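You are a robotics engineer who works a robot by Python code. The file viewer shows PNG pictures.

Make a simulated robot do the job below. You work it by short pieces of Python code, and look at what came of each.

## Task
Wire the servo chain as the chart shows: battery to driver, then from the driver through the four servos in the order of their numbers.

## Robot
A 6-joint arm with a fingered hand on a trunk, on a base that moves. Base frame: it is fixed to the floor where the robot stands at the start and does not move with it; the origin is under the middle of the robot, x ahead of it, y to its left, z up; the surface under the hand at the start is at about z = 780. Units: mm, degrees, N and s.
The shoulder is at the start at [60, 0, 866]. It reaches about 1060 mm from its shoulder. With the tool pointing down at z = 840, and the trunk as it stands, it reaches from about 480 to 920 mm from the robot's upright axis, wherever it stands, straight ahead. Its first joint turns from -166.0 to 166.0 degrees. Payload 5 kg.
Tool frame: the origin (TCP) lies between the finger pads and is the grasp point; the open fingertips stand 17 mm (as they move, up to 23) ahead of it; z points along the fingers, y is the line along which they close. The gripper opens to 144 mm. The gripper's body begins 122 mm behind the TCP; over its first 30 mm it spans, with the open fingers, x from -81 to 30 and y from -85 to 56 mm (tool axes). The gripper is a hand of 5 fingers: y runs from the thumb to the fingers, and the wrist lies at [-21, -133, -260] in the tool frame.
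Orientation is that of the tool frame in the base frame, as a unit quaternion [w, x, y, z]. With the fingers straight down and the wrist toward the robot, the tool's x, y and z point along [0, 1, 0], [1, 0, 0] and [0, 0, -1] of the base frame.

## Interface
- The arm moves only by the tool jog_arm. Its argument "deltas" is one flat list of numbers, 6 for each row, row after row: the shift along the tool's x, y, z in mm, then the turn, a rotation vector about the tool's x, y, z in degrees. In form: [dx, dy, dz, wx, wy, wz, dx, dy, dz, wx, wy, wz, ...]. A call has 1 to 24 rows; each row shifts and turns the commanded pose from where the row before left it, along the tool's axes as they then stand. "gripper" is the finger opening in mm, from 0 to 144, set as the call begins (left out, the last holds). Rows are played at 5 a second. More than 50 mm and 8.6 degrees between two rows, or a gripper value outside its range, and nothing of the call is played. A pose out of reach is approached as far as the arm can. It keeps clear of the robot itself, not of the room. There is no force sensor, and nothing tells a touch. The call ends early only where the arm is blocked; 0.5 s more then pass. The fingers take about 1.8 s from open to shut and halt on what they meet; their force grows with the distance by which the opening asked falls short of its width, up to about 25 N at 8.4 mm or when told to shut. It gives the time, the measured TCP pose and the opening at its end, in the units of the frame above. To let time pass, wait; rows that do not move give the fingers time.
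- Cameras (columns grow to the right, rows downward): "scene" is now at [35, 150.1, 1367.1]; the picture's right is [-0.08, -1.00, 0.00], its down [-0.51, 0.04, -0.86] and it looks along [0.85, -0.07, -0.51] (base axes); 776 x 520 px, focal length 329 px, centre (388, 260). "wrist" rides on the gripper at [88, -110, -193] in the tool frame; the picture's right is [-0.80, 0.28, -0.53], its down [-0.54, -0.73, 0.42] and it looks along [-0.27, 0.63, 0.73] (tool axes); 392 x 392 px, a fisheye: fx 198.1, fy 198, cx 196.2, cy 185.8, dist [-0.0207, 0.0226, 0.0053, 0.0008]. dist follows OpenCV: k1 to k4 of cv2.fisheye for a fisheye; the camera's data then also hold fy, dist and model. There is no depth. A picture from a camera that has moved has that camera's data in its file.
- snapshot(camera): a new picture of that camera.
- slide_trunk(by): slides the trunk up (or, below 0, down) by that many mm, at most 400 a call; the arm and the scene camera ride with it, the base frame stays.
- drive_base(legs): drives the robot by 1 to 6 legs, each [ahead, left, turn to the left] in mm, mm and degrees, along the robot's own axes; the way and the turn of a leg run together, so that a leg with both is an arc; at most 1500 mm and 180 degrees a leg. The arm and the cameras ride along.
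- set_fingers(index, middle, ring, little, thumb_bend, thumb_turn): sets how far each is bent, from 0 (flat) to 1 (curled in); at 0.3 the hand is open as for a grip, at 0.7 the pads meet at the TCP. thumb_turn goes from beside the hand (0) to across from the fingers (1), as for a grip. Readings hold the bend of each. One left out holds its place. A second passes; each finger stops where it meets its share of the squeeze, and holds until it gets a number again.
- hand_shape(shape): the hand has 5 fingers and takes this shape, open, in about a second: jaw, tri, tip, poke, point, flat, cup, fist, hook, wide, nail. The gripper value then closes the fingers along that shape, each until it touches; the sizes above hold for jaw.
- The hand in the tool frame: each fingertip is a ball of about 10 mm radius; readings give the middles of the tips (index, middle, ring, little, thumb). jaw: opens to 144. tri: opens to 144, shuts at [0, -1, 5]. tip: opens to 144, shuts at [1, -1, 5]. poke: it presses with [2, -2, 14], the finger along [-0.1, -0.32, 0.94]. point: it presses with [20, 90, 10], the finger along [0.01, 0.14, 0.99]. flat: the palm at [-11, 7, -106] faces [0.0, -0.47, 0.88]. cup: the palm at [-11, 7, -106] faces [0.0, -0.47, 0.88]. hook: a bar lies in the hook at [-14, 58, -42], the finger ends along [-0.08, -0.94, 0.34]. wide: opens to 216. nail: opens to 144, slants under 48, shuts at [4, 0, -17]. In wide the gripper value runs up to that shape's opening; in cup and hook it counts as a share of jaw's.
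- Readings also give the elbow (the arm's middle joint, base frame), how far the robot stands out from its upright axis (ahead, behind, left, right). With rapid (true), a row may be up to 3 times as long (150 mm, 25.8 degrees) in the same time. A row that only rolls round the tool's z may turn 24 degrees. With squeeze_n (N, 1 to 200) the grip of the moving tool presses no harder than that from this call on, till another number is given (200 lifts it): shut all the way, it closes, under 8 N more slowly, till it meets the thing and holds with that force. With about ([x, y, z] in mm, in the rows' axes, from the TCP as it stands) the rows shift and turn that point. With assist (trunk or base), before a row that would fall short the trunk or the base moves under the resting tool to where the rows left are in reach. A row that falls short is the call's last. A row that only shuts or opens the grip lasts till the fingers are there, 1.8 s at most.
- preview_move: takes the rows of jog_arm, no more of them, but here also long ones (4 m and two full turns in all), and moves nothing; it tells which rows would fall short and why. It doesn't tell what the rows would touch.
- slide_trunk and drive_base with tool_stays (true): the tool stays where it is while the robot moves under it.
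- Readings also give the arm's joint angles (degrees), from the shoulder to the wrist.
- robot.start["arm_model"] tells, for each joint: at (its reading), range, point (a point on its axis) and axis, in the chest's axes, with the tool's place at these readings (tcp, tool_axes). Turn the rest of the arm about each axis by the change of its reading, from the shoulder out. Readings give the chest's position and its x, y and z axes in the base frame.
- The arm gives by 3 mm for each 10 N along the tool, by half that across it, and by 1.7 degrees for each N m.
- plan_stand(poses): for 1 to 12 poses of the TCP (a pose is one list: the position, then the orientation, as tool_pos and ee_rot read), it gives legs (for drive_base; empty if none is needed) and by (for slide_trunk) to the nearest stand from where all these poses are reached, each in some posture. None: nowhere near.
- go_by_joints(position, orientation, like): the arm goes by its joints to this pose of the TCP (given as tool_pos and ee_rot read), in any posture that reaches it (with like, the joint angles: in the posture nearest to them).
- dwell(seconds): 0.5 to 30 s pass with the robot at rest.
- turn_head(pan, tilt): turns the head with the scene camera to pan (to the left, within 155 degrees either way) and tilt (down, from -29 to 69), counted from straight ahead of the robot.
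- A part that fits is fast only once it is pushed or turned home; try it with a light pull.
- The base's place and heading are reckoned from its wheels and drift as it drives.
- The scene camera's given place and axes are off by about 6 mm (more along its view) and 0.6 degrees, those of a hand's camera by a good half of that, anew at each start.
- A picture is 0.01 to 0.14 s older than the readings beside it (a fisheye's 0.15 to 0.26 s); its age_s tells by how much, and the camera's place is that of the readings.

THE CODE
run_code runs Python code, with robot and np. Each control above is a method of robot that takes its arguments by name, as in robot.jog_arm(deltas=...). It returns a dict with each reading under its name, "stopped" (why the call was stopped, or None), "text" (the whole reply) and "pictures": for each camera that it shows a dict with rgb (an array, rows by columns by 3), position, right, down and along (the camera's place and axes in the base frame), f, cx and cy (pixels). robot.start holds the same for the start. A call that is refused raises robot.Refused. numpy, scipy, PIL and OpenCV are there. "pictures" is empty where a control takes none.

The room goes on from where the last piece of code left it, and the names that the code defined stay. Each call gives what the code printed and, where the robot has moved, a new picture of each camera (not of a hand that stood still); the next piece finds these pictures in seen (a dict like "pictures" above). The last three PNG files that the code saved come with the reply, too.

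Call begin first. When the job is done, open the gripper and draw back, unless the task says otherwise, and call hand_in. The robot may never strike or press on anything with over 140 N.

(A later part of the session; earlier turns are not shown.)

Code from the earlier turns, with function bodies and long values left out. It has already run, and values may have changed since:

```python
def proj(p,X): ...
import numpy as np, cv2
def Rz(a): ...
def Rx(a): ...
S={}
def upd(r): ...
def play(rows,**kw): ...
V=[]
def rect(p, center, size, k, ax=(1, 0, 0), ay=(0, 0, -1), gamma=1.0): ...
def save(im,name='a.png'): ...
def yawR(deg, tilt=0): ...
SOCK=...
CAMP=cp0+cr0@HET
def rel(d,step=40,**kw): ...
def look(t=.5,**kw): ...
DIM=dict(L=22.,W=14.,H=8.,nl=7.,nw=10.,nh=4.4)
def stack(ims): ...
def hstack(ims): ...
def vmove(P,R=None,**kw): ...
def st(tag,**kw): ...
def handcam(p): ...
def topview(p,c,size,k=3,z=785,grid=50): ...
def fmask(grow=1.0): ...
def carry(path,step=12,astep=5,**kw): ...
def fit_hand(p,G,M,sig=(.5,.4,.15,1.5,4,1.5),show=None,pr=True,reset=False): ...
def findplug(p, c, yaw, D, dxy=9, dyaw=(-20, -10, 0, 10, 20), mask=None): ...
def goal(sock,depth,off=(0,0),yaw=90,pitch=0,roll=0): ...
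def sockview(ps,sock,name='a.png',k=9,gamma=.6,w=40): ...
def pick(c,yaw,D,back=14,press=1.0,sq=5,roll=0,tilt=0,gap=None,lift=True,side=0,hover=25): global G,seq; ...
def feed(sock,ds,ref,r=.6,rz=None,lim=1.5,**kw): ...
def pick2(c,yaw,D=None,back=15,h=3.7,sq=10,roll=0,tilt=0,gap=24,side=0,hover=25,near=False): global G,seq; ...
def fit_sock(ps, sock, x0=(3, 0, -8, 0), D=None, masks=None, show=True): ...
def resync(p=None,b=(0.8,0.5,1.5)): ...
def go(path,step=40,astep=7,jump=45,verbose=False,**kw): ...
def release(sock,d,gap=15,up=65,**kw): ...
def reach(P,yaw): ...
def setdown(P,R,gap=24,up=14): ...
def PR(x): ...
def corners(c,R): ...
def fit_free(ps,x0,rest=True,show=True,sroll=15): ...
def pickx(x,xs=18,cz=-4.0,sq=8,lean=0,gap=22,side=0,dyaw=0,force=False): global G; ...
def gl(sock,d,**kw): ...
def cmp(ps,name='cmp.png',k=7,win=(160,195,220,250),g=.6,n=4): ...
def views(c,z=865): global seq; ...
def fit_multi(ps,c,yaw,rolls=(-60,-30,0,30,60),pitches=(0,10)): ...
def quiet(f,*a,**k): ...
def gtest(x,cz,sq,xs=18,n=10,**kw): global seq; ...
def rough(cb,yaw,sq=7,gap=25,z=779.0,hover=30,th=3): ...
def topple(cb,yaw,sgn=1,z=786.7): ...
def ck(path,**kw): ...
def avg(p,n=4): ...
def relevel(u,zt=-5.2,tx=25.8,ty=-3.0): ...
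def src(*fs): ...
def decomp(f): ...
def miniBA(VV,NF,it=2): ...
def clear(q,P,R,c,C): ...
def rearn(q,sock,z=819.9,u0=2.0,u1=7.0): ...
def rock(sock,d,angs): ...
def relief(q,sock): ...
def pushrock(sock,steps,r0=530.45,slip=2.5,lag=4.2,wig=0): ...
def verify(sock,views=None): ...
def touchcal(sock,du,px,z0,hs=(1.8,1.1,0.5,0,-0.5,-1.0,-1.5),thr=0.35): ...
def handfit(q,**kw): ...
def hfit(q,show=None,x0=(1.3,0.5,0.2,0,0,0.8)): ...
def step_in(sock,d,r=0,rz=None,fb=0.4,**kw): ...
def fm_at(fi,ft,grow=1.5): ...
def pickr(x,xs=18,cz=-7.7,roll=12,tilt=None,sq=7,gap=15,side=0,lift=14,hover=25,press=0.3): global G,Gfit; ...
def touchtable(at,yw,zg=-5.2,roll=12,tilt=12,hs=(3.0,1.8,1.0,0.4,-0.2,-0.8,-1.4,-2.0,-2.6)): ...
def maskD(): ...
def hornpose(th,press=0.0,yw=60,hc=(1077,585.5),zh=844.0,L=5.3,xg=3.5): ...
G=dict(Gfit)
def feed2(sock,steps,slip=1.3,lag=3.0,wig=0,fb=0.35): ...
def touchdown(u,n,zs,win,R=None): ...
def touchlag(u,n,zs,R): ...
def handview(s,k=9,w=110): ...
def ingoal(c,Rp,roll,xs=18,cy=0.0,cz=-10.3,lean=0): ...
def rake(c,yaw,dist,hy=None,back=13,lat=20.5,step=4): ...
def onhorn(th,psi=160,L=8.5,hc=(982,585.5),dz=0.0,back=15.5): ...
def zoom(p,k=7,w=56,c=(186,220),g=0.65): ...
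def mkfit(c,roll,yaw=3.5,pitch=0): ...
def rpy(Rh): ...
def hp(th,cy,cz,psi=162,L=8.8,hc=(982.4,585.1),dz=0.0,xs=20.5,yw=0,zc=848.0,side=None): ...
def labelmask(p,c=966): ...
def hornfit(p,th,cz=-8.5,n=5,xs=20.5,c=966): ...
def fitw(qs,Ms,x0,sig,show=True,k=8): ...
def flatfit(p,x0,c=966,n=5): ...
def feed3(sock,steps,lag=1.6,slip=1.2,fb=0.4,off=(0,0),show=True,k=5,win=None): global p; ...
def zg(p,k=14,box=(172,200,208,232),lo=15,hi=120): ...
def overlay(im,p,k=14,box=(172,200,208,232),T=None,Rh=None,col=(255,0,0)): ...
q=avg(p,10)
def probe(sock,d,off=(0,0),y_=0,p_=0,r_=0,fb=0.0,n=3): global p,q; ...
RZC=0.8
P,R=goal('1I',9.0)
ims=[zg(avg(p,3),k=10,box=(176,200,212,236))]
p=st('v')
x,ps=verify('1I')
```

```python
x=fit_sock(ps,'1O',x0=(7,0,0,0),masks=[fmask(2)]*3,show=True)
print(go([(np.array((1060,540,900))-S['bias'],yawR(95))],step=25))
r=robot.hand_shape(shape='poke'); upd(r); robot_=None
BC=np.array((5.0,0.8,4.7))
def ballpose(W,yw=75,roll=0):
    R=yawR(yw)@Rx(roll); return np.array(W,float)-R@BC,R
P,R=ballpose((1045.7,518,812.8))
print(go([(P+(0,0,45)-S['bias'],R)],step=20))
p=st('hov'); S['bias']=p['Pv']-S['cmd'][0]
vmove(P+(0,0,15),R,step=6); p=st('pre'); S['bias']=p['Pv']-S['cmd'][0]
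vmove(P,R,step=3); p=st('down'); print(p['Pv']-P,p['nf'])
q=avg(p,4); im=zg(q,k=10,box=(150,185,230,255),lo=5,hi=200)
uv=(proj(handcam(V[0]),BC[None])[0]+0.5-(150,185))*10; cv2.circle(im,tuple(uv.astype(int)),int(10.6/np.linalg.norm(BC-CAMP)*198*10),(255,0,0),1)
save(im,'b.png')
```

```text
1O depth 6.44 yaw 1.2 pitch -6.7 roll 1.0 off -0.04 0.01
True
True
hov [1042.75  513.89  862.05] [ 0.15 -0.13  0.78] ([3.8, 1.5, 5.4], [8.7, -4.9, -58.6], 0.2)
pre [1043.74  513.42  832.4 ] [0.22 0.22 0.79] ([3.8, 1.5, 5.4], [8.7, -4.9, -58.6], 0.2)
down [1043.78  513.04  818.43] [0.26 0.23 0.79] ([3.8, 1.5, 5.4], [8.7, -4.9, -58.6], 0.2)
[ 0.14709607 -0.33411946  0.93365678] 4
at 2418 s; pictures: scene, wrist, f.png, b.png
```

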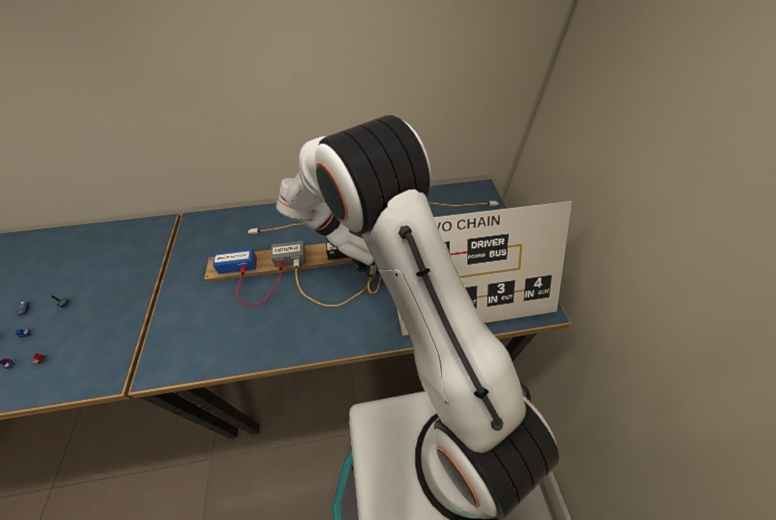

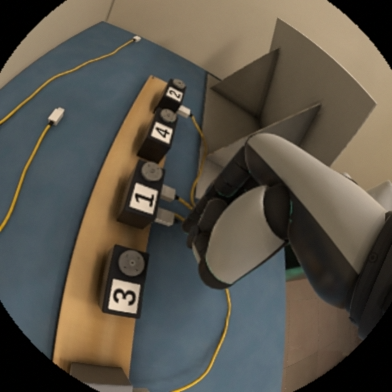

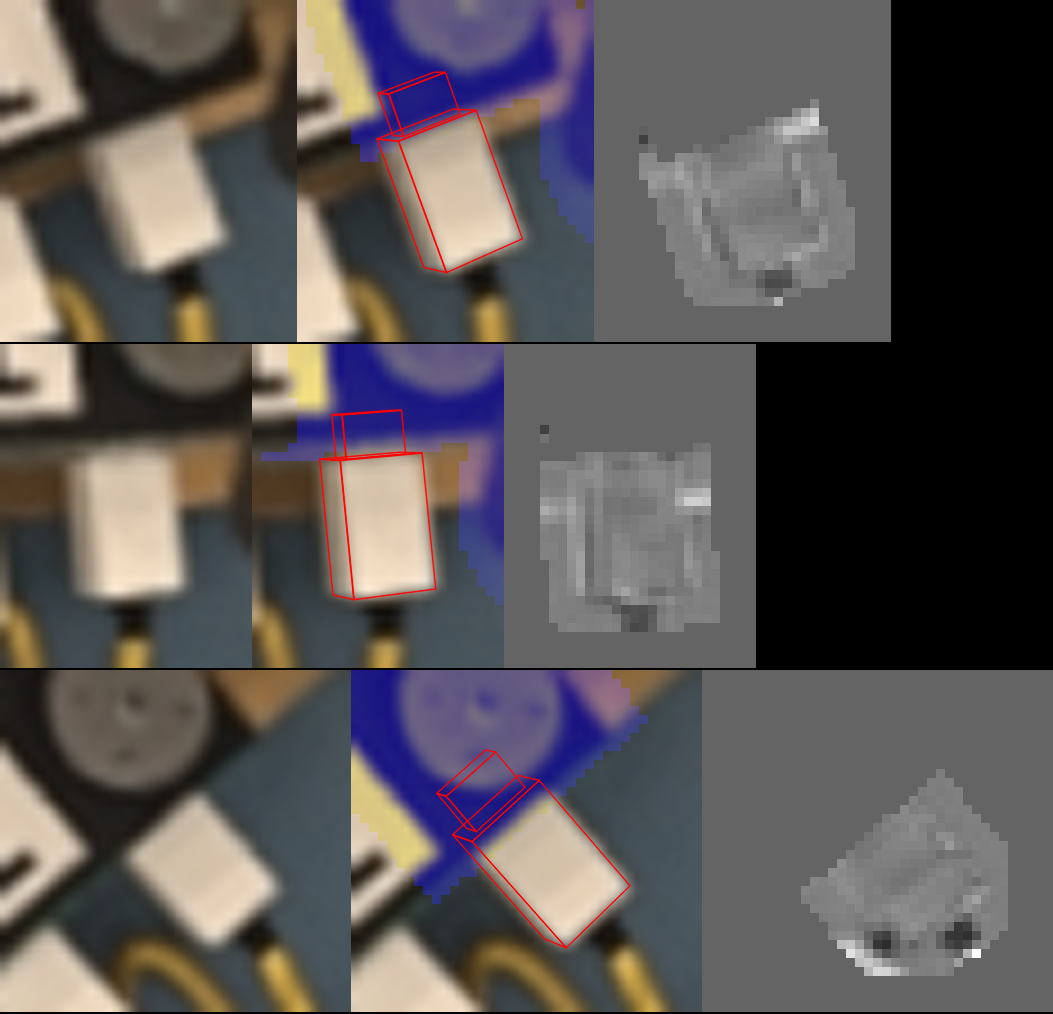

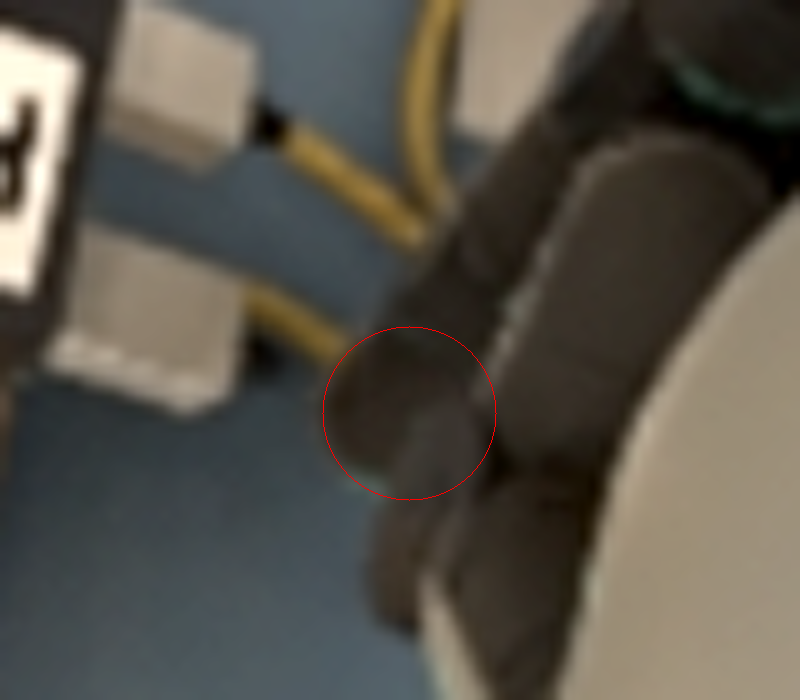

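```python
def pv(q,sock,k=9,w=50,dx=8):
    s_=SOCK[sock]; im=rect(q,(s_[0]+dx,545,s_[2]+3),(w,44),k,ay=(0,-1,0),gamma=0.55)
    for n in range(525,568,5):
        y=int((567-n)*k); cv2.line(im,(0,y),(14,y),(255,255,0),1); cv2.putText(im,str(n),(15,y+4),0,0.35,(255,255,0),1)
    y=int((567-546)*k); cv2.line(im,(40,y),(w*k,y),(0,255,0),1)
    return im
def pokeat(sock,W,yw=75,fb=0.4,step=1.2):
    global p,q
    P,R=ballpose(W,yw); vmove(P,R,step=step); p=look(); e=p['Pv']-P
    S['bias']=S['bias']+fb*np.clip(e,-0.8,0.8)*np.array((1,0,1))
    f=np.array(S['r']['fingertips'][0]); q=avg(p,3)
    print(np.round(W,1),'err',e.round(2),'ball',(p['Pv']+p['Rv']@(f+(1.3,-0.5,-0.5))).round(1),f)
    return e
S['bias']=S['bias']+np.array((0.15,-0.3,0.9))
ims=[]
for n_ in (522,524.5,526,527.5):
    pokeat('1I',(1045.7,n_,812.6)); ims.append(pv(q,'1I',k=7))
save(hstack(ims),'b.png')
```

```text
[1045.7  522.   812.6] err [-0.21 -0.36 -0.1 ] ball [1045.6  521.7  812.3] [3.8 1.5 5.4]
[1045.7  524.5  812.6] err [ 0.14  0.06 -0.67] ball [1046.   524.7  811.7] [3.8 1.5 5.4]
[1045.7  526.   812.6] err [ 0.33  0.31 -0.63] ball [1045.5  526.2  812.9] [3.4 0.9 4.3]
[1045.7  527.5  812.6] err [-0.53 -0.69 -0.51] ball [1046.4  525.1  812.5] [2.3 3.  4.8]
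at 2424 s; pictures: scene, wrist, b.png
```

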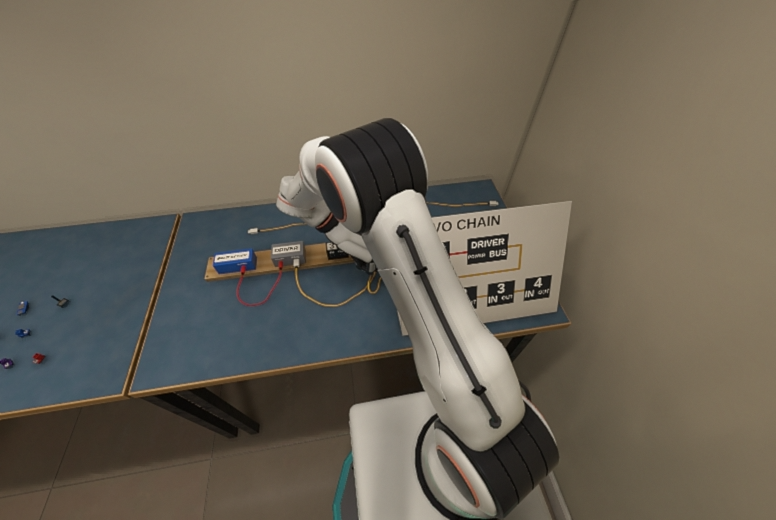

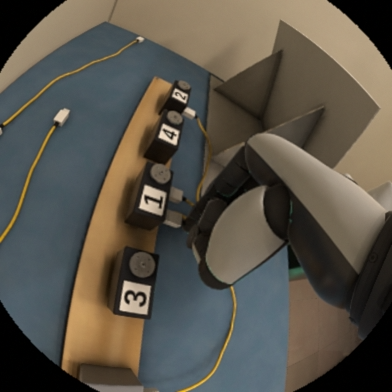

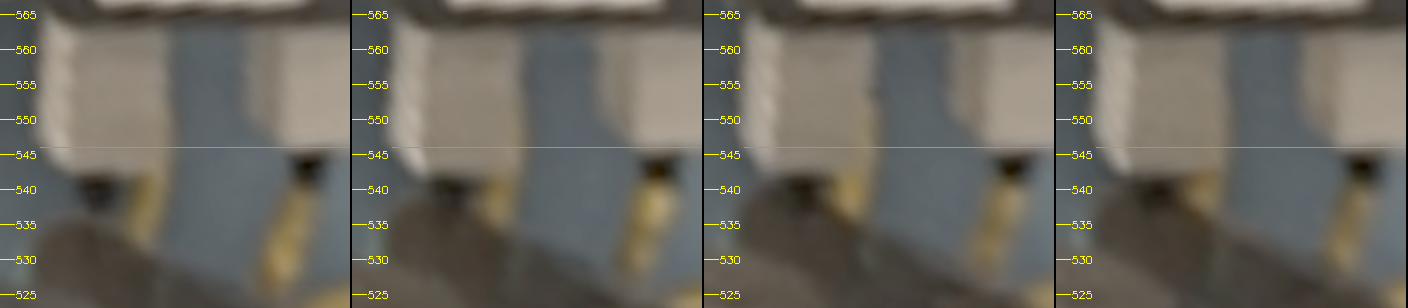

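```python
ims=[]
for n_,z_ in ((528.0,814.2),(529.0,815.5),(530.3,815.8),(531.6,815.8)):
    pokeat('1I',(1045.7,n_,z_)); ims.append(pv(q,'1I',k=7))
save(hstack(ims),'b.png')
```

```text
[1045.7  528.   814.2] err [ 0.09 -0.57 -0.41] ball [1047.   525.7  814.2] [2.3 3.  4.8]
[1045.7  529.   815.5] err [-0.19 -1.7  -0.99] ball [1045.8  526.7  814.5] [3.2 1.8 5.2]
[1045.7  530.3  815.8] err [-0.61 -2.65 -0.71] ball [1045.4  527.1  815.1] [3.2 1.8 5.2]
[1045.7  531.6  815.8] err [-0.27 -2.53 -0.1 ] ball [1044.3  529.1  816.6] [3.4 0.3 4.3]
at 2429 s; pictures: scene, wrist, b.png
```

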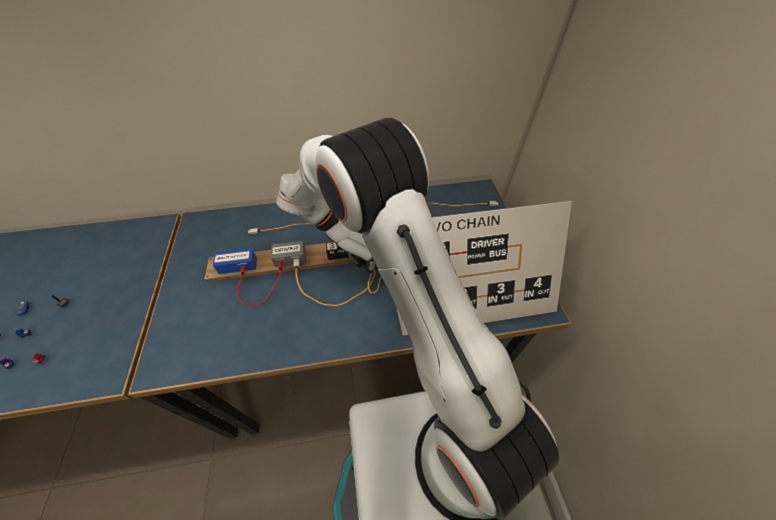

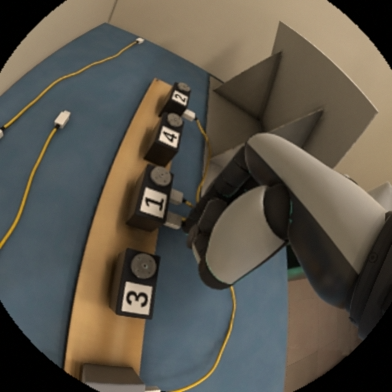

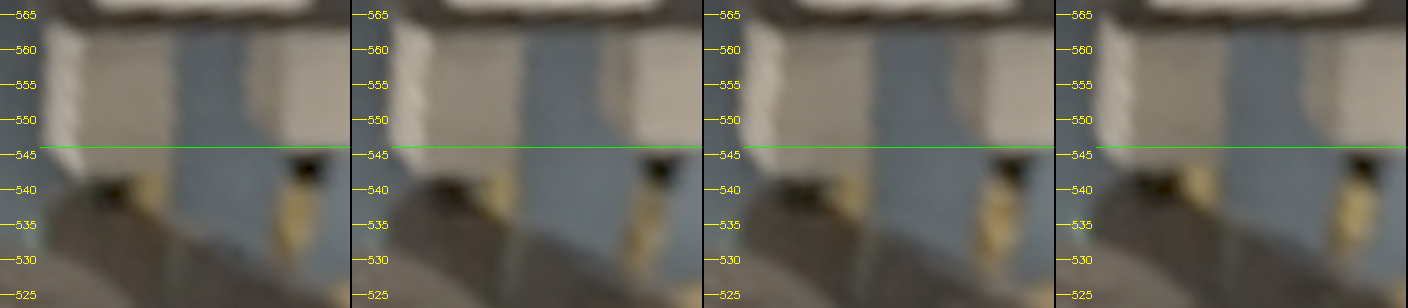

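```python
ims=[]
for u_,n_,z_ in ((1046.0,532.6,815.4),(1046.0,533.6,816.0),(1046.0,534.6,815.5),(1046.0,535.4,815.9)):
    e=pokeat('1I',(u_,n_,z_),fb=0.2); ims.append(pv(q,'1I',k=7))
    if e[1]<-4.3: break
save(hstack(ims),'b.png')
```

```text
[1046.   532.6  815.4] err [ 0.42 -2.35  0.13] ball [1043.6  531.2  816.3] [ 3.9 -1.6  4.4]
[1046.   533.6  816. ] err [ 0.07 -1.91  0.53] ball [1046.3  531.2  817.1] [3.3 1.7 4.6]
[1046.   534.6  815.5] err [ 0.81 -3.41 -0.34] ball [1044.1  530.7  816.4] [ 2.6 -1.1  4. ]
[1046.   535.4  815.9] err [ 0.21 -3.06  0.26] ball [1047.4  531.6  815.8] [3.3 2.7 5.6]
at 2434 s; pictures: scene, wrist, b.png
```

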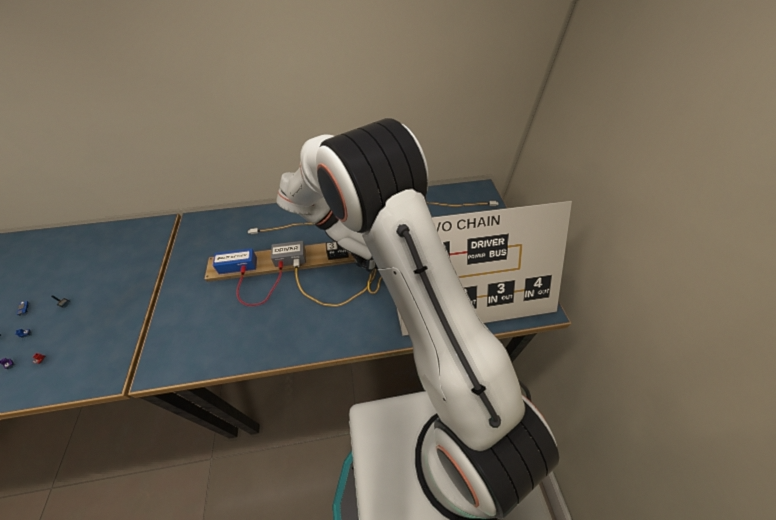

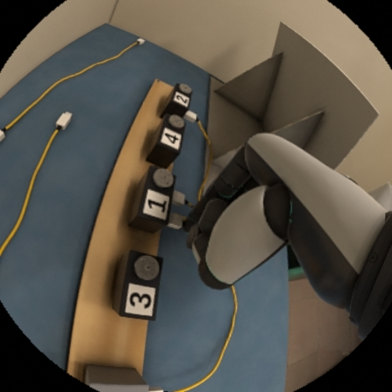

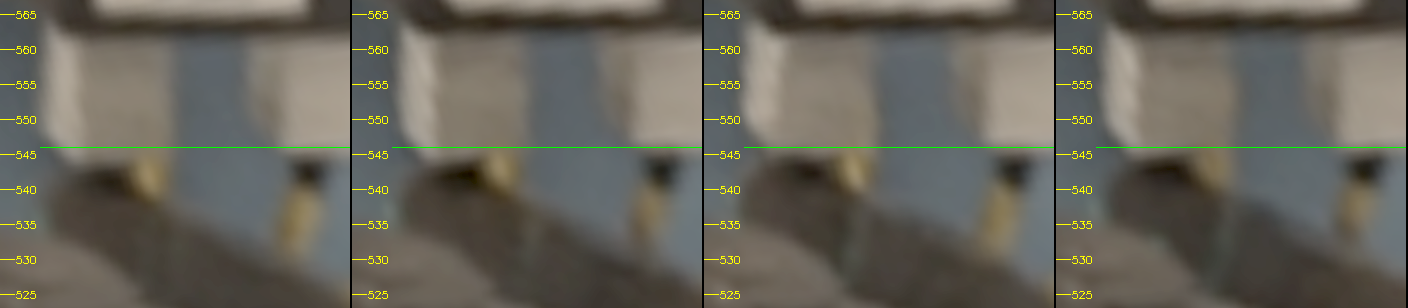

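```python
ims=[]
for u_,n_,z_ in ((1045.7,536.3,815.5),(1045.7,537.0,815.9)):
    e=pokeat('1I',(u_,n_,z_),fb=0.2); ims.append(pv(q,'1I',k=7))
    if e[1]<-4.6: break
pokeat('1I',(1045.8,531,815.8),fb=0); pokeat('1I',(1045.8,522,816),fb=0,step=3); ims.append(pv(q,'1I',k=7))
save(hstack(ims),'b.png')
rel((0,0,20),step=6); rel((0,0,45),step=15)
print(go([(np.array((1080,580,900))-S['bias'],yawR(125))],step=25))
p=st('v'); S['bias']=p['Pv']-S['cmd'][0]
x,ps=verify('1I'); x=fit_sock(ps,'1O',x0=(7,0,0,0),masks=[fmask(2)]*3,show=False)
sockview(ps,'1I',k=6,w=90)
```

```text
[1045.7  536.3  815.5] err [ 0.07 -3.34  0.31] ball [1044.8  532.   816.1] [2.5 0.7 4.9]
[1045.7  537.   815.9] err [ 0.15 -4.31 -0.3 ] ball [1044.9  531.7  815.9] [2.5 0.7 4.9]
[1045.8  531.   815.8] err [ 0.35 -0.5   0.07] ball [1045.   530.   817.6] [2.9 0.4 3.5]
[1045.8  522.   816. ] err [ 0.26 -0.36  0.45] ball [1043.   523.   819.4] [ 4.3 -1.9  2.3]
True
v [1080.43  579.17  901.32] [0.31 0.3  0.51] ([4.3, -1.9, 2.3], [8.7, -4.9, -58.6], 0.2)
v [1108.04  600.86  884.51] [ 0.29 -0.    0.7 ] ([5.0, -0.2, 3.7], [8.7, -4.9, -58.6], 0.2)
!! off [-1.6  3.7  4.7] None
v [1092.14  601.21  884.78] [0.14 0.05 0.45] ([5.0, -0.2, 3.7], [8.7, -4.9, -58.6], 0.2)
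v [1155.89  591.72  884.83] [ 0.45 -0.02  0.54] ([5.0, -0.2, 3.7], [8.7, -4.9, -58.6], 0.2)
1I depth 6.75 yaw -0.9 pitch 1.3 roll 2.3 off -0.27 0.47
1O depth 6.42 yaw 1.6 pitch -6.8 roll 0.7 off -0.28 0.52
at 2450 s; pictures: scene, wrist, b.png, f.png, a.png
```

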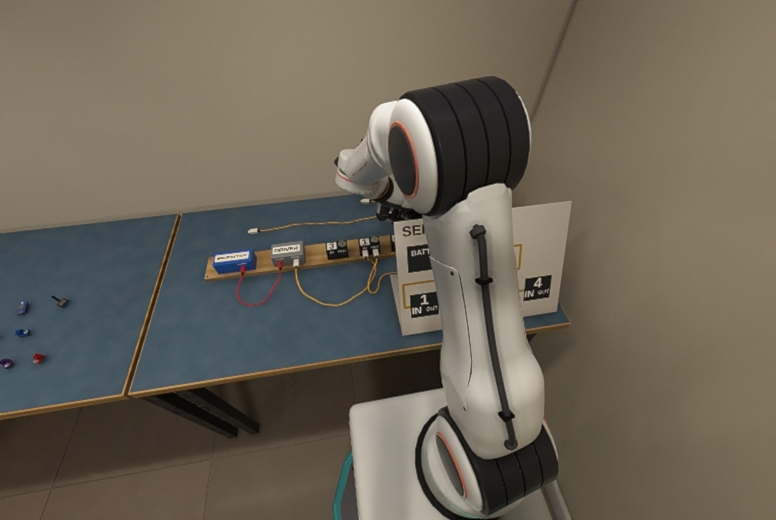

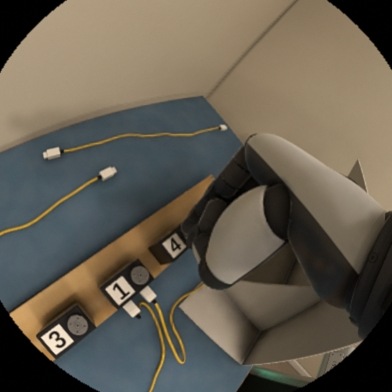

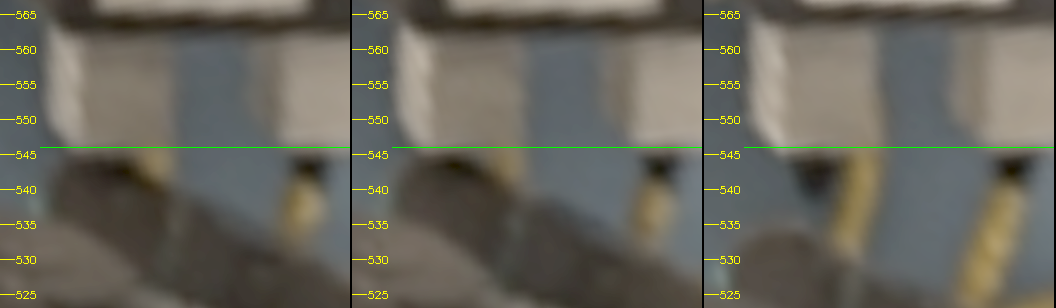

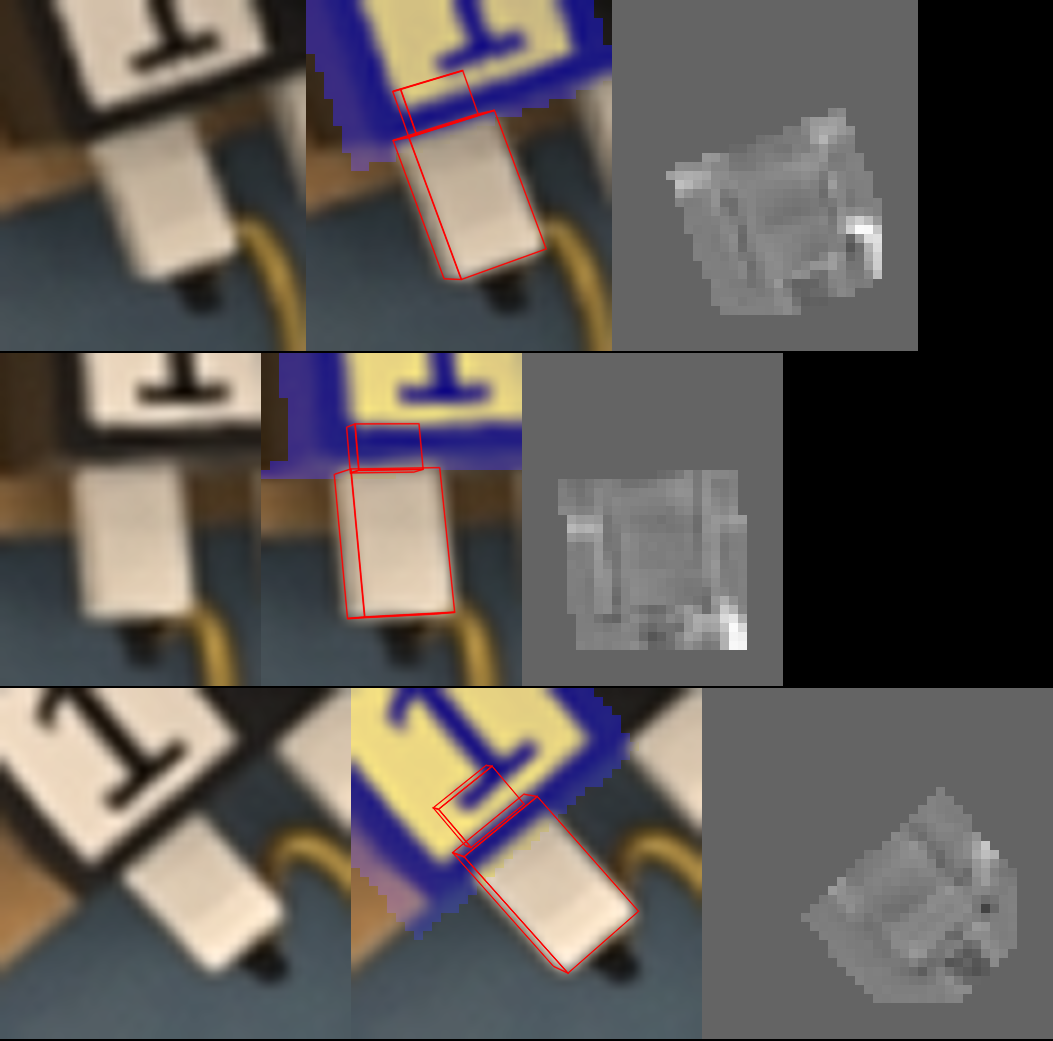

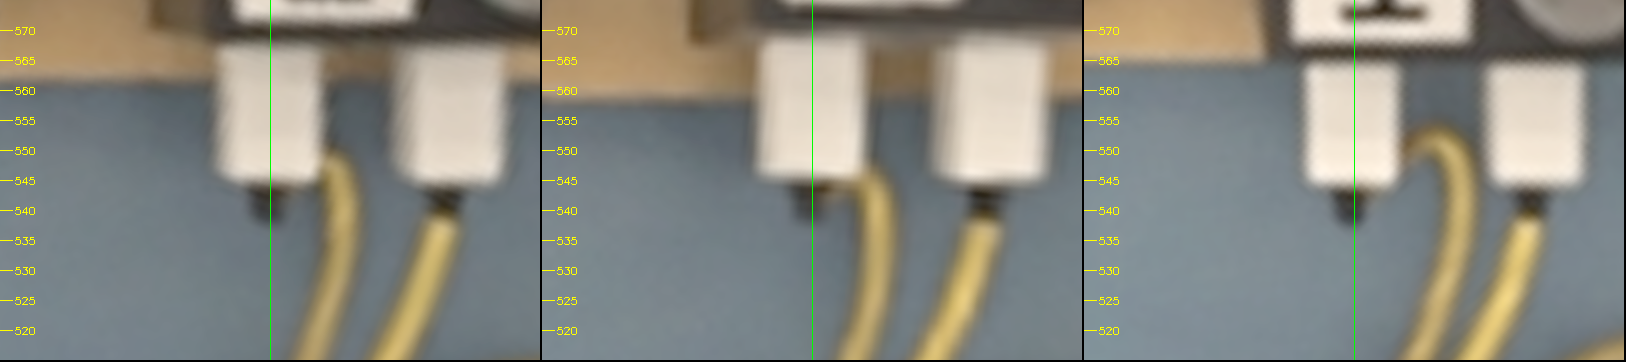

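```python
print(go([(np.array((1150,700,960))-S['bias'],yawR(150))],step=30))
p1=st('s1'); S['bias']=p1['Pv']-S['cmd'][0]; p1=avg(p1,3)
print(go([(np.array((1440,720,960))-S['bias'],yawR(135))],step=30))
p2=st('s2'); print(p2['nf']); p2=avg(p2,3)
save(stack([topview(p1,(930,730),(560,280),k=2.4,z=783),topview(p2,(1300,720),(560,300),k=2.4,z=783)]),'a.png')
```

```text
True
s1 [1148.78  701.05  960.3 ] [0.51 0.11 0.65] ([5.0, -0.2, 3.7], [8.7, -4.9, -58.6], 0.2)
!! off [-4.4  5.   3.8] None
True
s2 [1438.37  721.81  958.67] [0.25 0.24 0.33] ([5.0, -0.2, 3.7], [8.7, -4.9, -58.6], 0.2)
1
at 2456 s; pictures: scene, wrist, a.png
```

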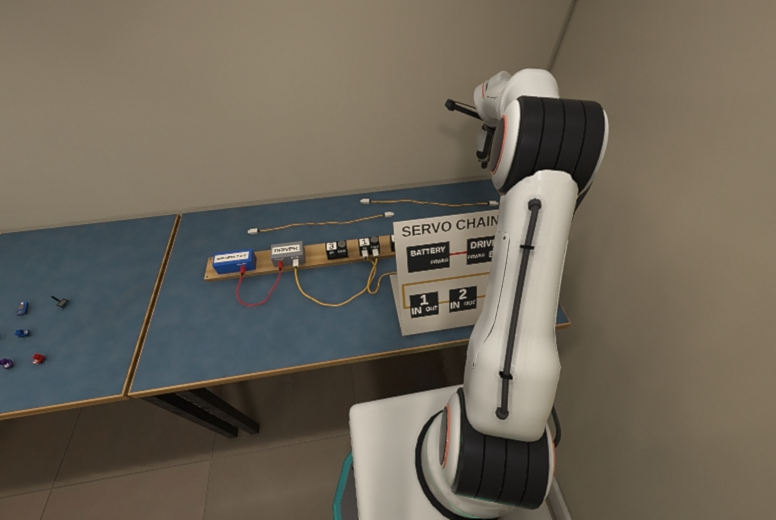

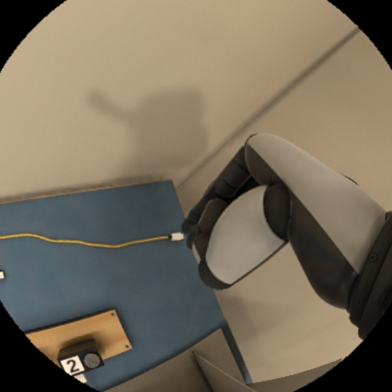

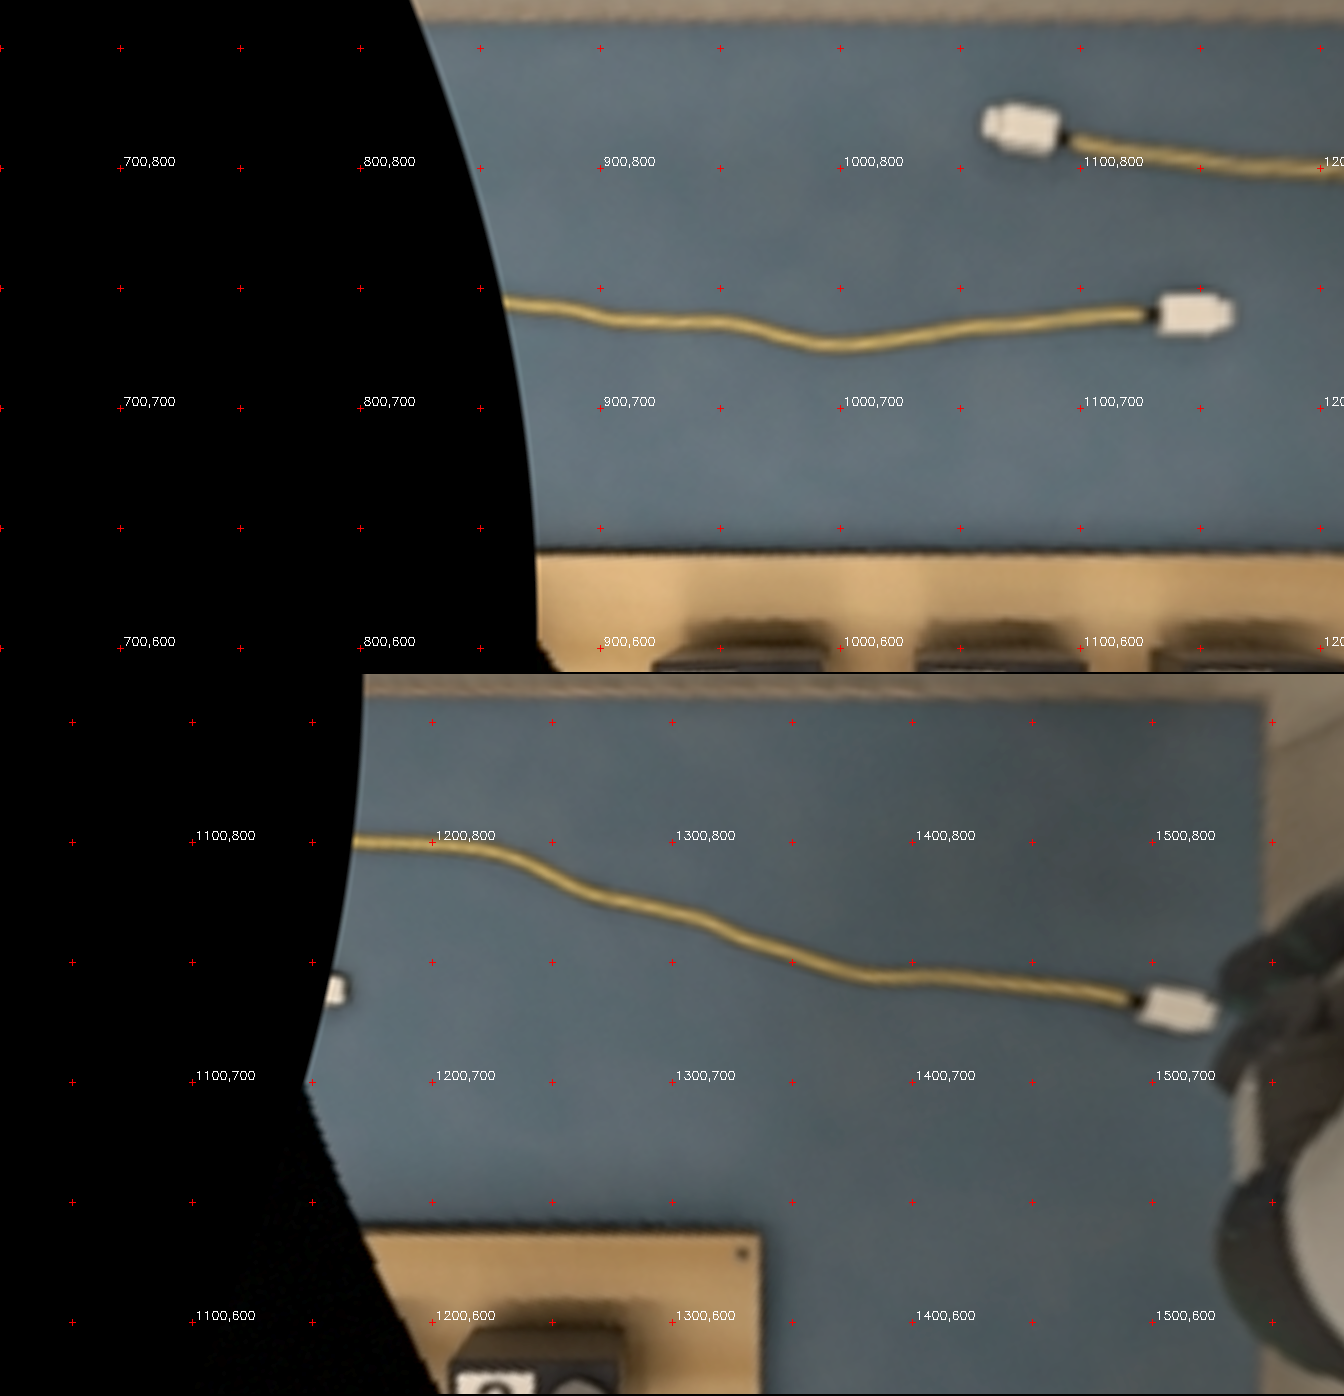

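```python
path=[(np.array((1150,700,960)),yawR(150)),(np.array((880,720,920)),yawR(165)),(np.array((760,745,860)),yawR(178))]
print(ck([(a-S['bias'],b) for a,b in path]+[(np.array((722,740,775))-S['bias'],yawR(180))]))
print(go([(a-S['bias'],b) for a,b in path],step=35))
r=robot.hand_shape(shape='nail'); upd(r); play([[0]*6],gripper=23,squeeze_n=200)
p=st('v'); print(p['nf'],p['Pv']-S['cmd'][0]); S['bias']=p['Pv']-S['cmd'][0]; pa=avg(p,3)
cC,yC=findplug(pa,(705,740,783.1),180,DIM,dxy=14)
save(topview(pa,(760,720),(240,160),k=4,z=783),'a.png')
```

```text
(True, ['[1152.  697.  955.] q [ -5.  28.  94. -49.  38.  54.] err 0.0 jump 4', '  [882. 717. 915.] q [-26.  43.  76. -51.  45.  56.] err 0.0 jump 5', '  [762. 742. 855.] q [-31.  59.  56. -45.  44.  44.] err 0.0 jump 8', '  [724. 737. 770.] q [-34.  70.  48. -46.  41.  48.] err 0.0 jump 6', "  {'table': (18, 'knuckles'), 'board': (41, 'palm'), 'wall': (40, 'knuckles'), 'rwall': (67, 'knuckles'), 'chart': (133, 'palm')} True"])
!! off [-3.5 -1.2  6.7] None
True
v [760.67 741.25 860.23] [0.36 0.06 0.77] ([3.5, 23.0, -14.4], [3.0, -23.7, -17.6], 24.0)
8 [-1.76200021 -0.55673338  4.96193156]
coarse [  0.97 695.   735.   180.  ]
fit [694.91 735.06 783.1  180.43] rms 4.5
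at 2467 s; pictures: scene, wrist, a.png
```

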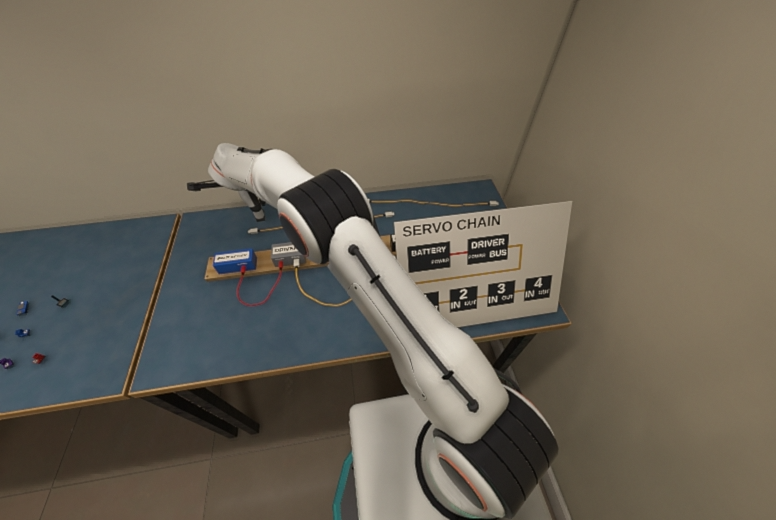

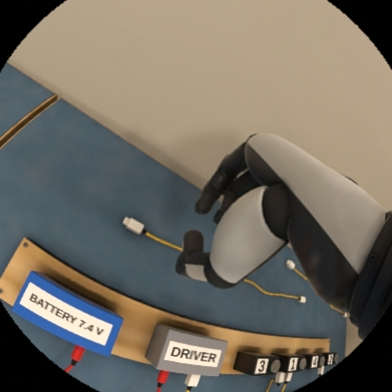

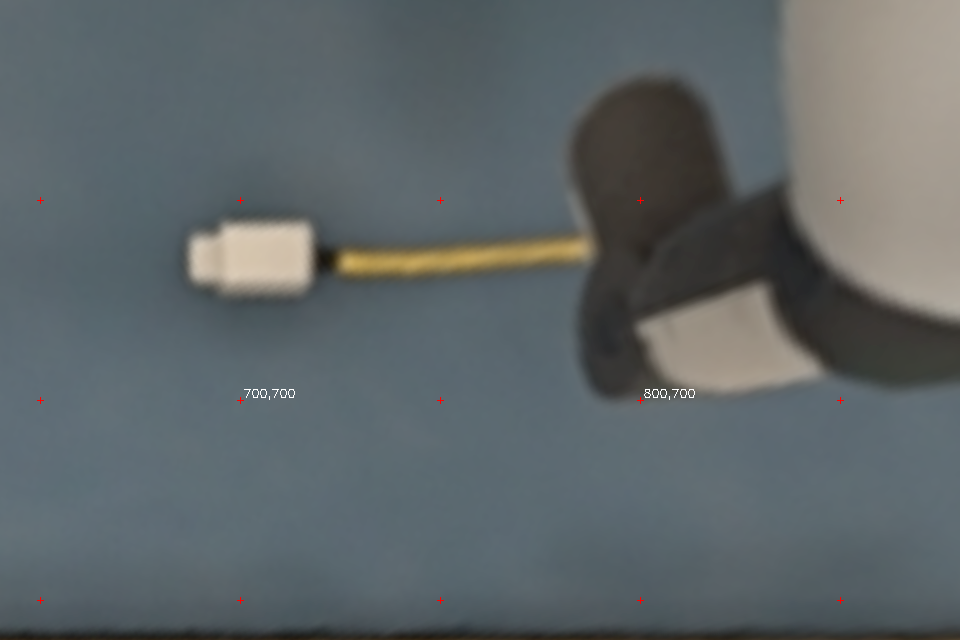

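```python
SH=[]; seq=[]; S['th']=5
print(pick(cC,yC,DIM,back=13,press=0.7,sq=6,gap=23))
save(stack(SH[-2:]),'f.png'); print(G['c'],G['x'],G['tip'],G['px'])
```

```text
!! off [-3.8  0.   4.9] None
!! off [-5.  -1.9  4.9] None
pre [713.79 733.97 787.05] [0.04 0.17 0.69] ([3.5, 23.0, -14.4], [3.0, -23.7, -17.6], 24.1)
fit [695.05 735.02 783.1  180.6 ] rms 4.2
!! off [-4.9 -0.8  3.8] None
!! off [-4.8 -0.4  5.9] None
down [712.71 737.14 775.74] [0.07 0.24 0.52] ([3.9, 22.2, -15.9], [3.0, -23.7, -17.6], 23.9)
fit [695.02 735.1  783.1  180.98] rms 5.1
shut [712.79 736.93 775.31] [0.05 0.17 0.53] ([4.7, 13.0, -16.0], [3.1, -17.6, -18.3], 8.9)
fit [694.84 734.81 783.1  183.09] rms 5.1
grip [18.01 -1.76 -7.74] yaw in hand -2.0
  hand [ 0.24 -0.    0.03 -1.22  3.52 -1.37] tip [24.97 -1.43 -6.53] px [180.52 216.2 ] [185.82 219.14] rms 4.6 con 113
!! off [-4.7 -0.9  5. ] None
up [713.63 736.64 778.87] [0.04 0.21 0.52] ([4.6, 12.4, -15.4], [3.1, -17.6, -18.3], 8.9)
  hand [-0.02  0.1   0.13 -1.15  1.38 -1.59] tip [24.9  -1.46 -7.38] px [180.92 216.03] [186.12 219.07] rms 5.5 con 120
!! off [-3.9 -2.1  4.5] None
up [714.05 736.76 792.6 ] [0.03 0.15 0.54] ([4.6, 12.4, -15.4], [3.1, -17.6, -18.3], 8.9)
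  hand [-0.02  0.29  0.1  -1.76 -0.38 -0.96] tip [25.02 -1.83 -7.96] px [180.96 216.09] [186.11 219.13] rms 5.3 con 105
True
[18.0128514  -1.75993122 -7.73854892] [-0.01538821  0.28871476  0.10004942 -1.76247134 -0.38439805 -0.96030592] [25.02232881 -1.83141175 -7.95908053] [180.96221292 216.08876412]
at 2477 s; pictures: scene, wrist, f.png
```

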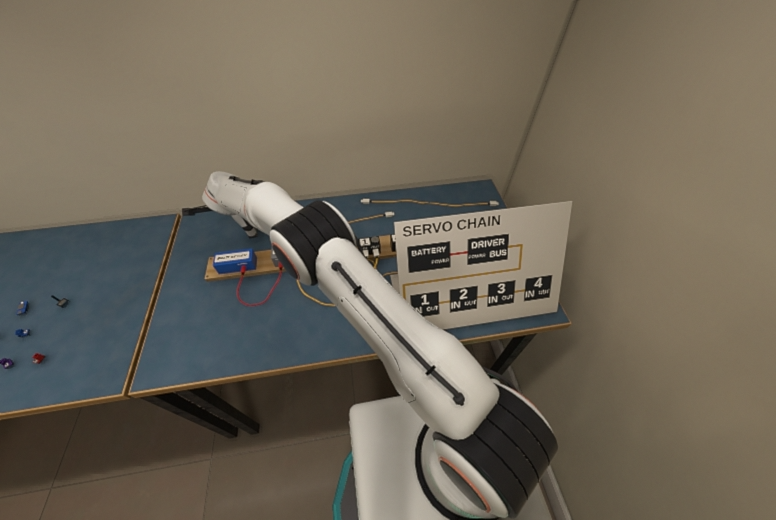

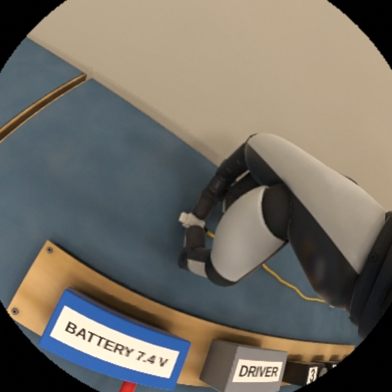

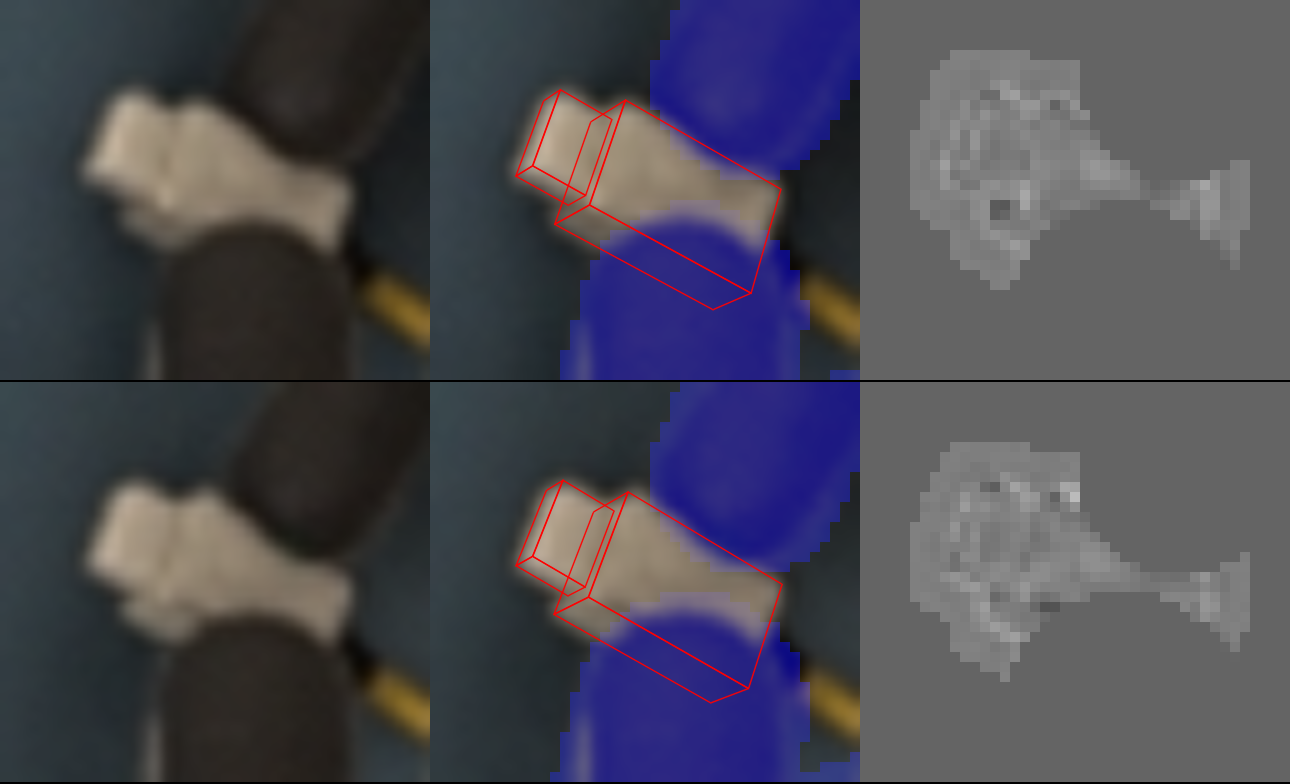

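```python
path=[((740,725,860),yawR(178)),((880,700,890),yawR(170)),((1015,680,895),yawR(160)),((1015,580,895),yawR(150)),((985,480,880),yawR(150))]
print(carry(path,step=18,squeeze_n=7))
p=st('f'); S['bias']=p['Pv']-S['cmd'][0]; fit_hand(p,G,G['M'])
```

```text
!! off [-1.6 -0.4  5.9] None
True
f [988.43 481.87 877.97] [0.21 0.06 0.63] ([5.3, 12.6, -16.0], [4.1, -17.1, -16.4], 8.2)
  hand [ 0.7   0.69 -0.08 -0.8  -3.73 -3.87] tip [25.91 -1.31 -8.96] px [180.88 215.04] [185.76 218.46] rms 5.7 con 98
at 2487 s; pictures: scene, wrist
```

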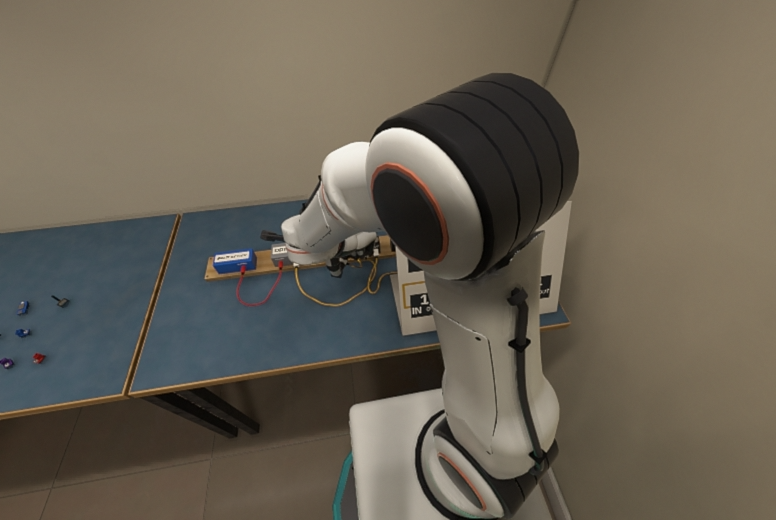

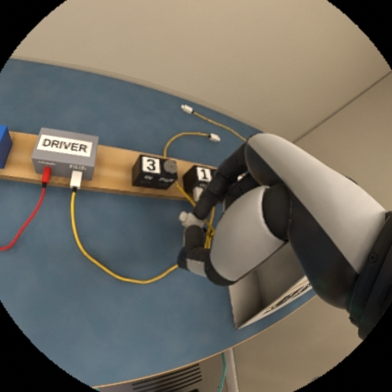

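```python
print(carry([((940,420,860),yawR(155)),((905,380,850),yawR(160))],step=12))
p=st('f'); S['bias']=p['Pv']-S['cmd'][0]; fit_hand(p,G,G['M'])
save(topview(avg(p,3),(1020,620),(360,400),k=2.5,z=785),'a.png')
```

```text
True
f [906.86 379.37 850.18] [0.21 0.02 0.65] ([5.3, 12.6, -16.0], [3.2, -17.0, -17.9], 8.9)
  hand [ 0.28  0.57  0.02 -1.65 -0.96 -1.21] tip [25.35 -2.05 -8.08] px [180.71 216.06] [185.82 219.15] rms 10.3 con 106
at 2491 s; pictures: scene, wrist, a.png
```

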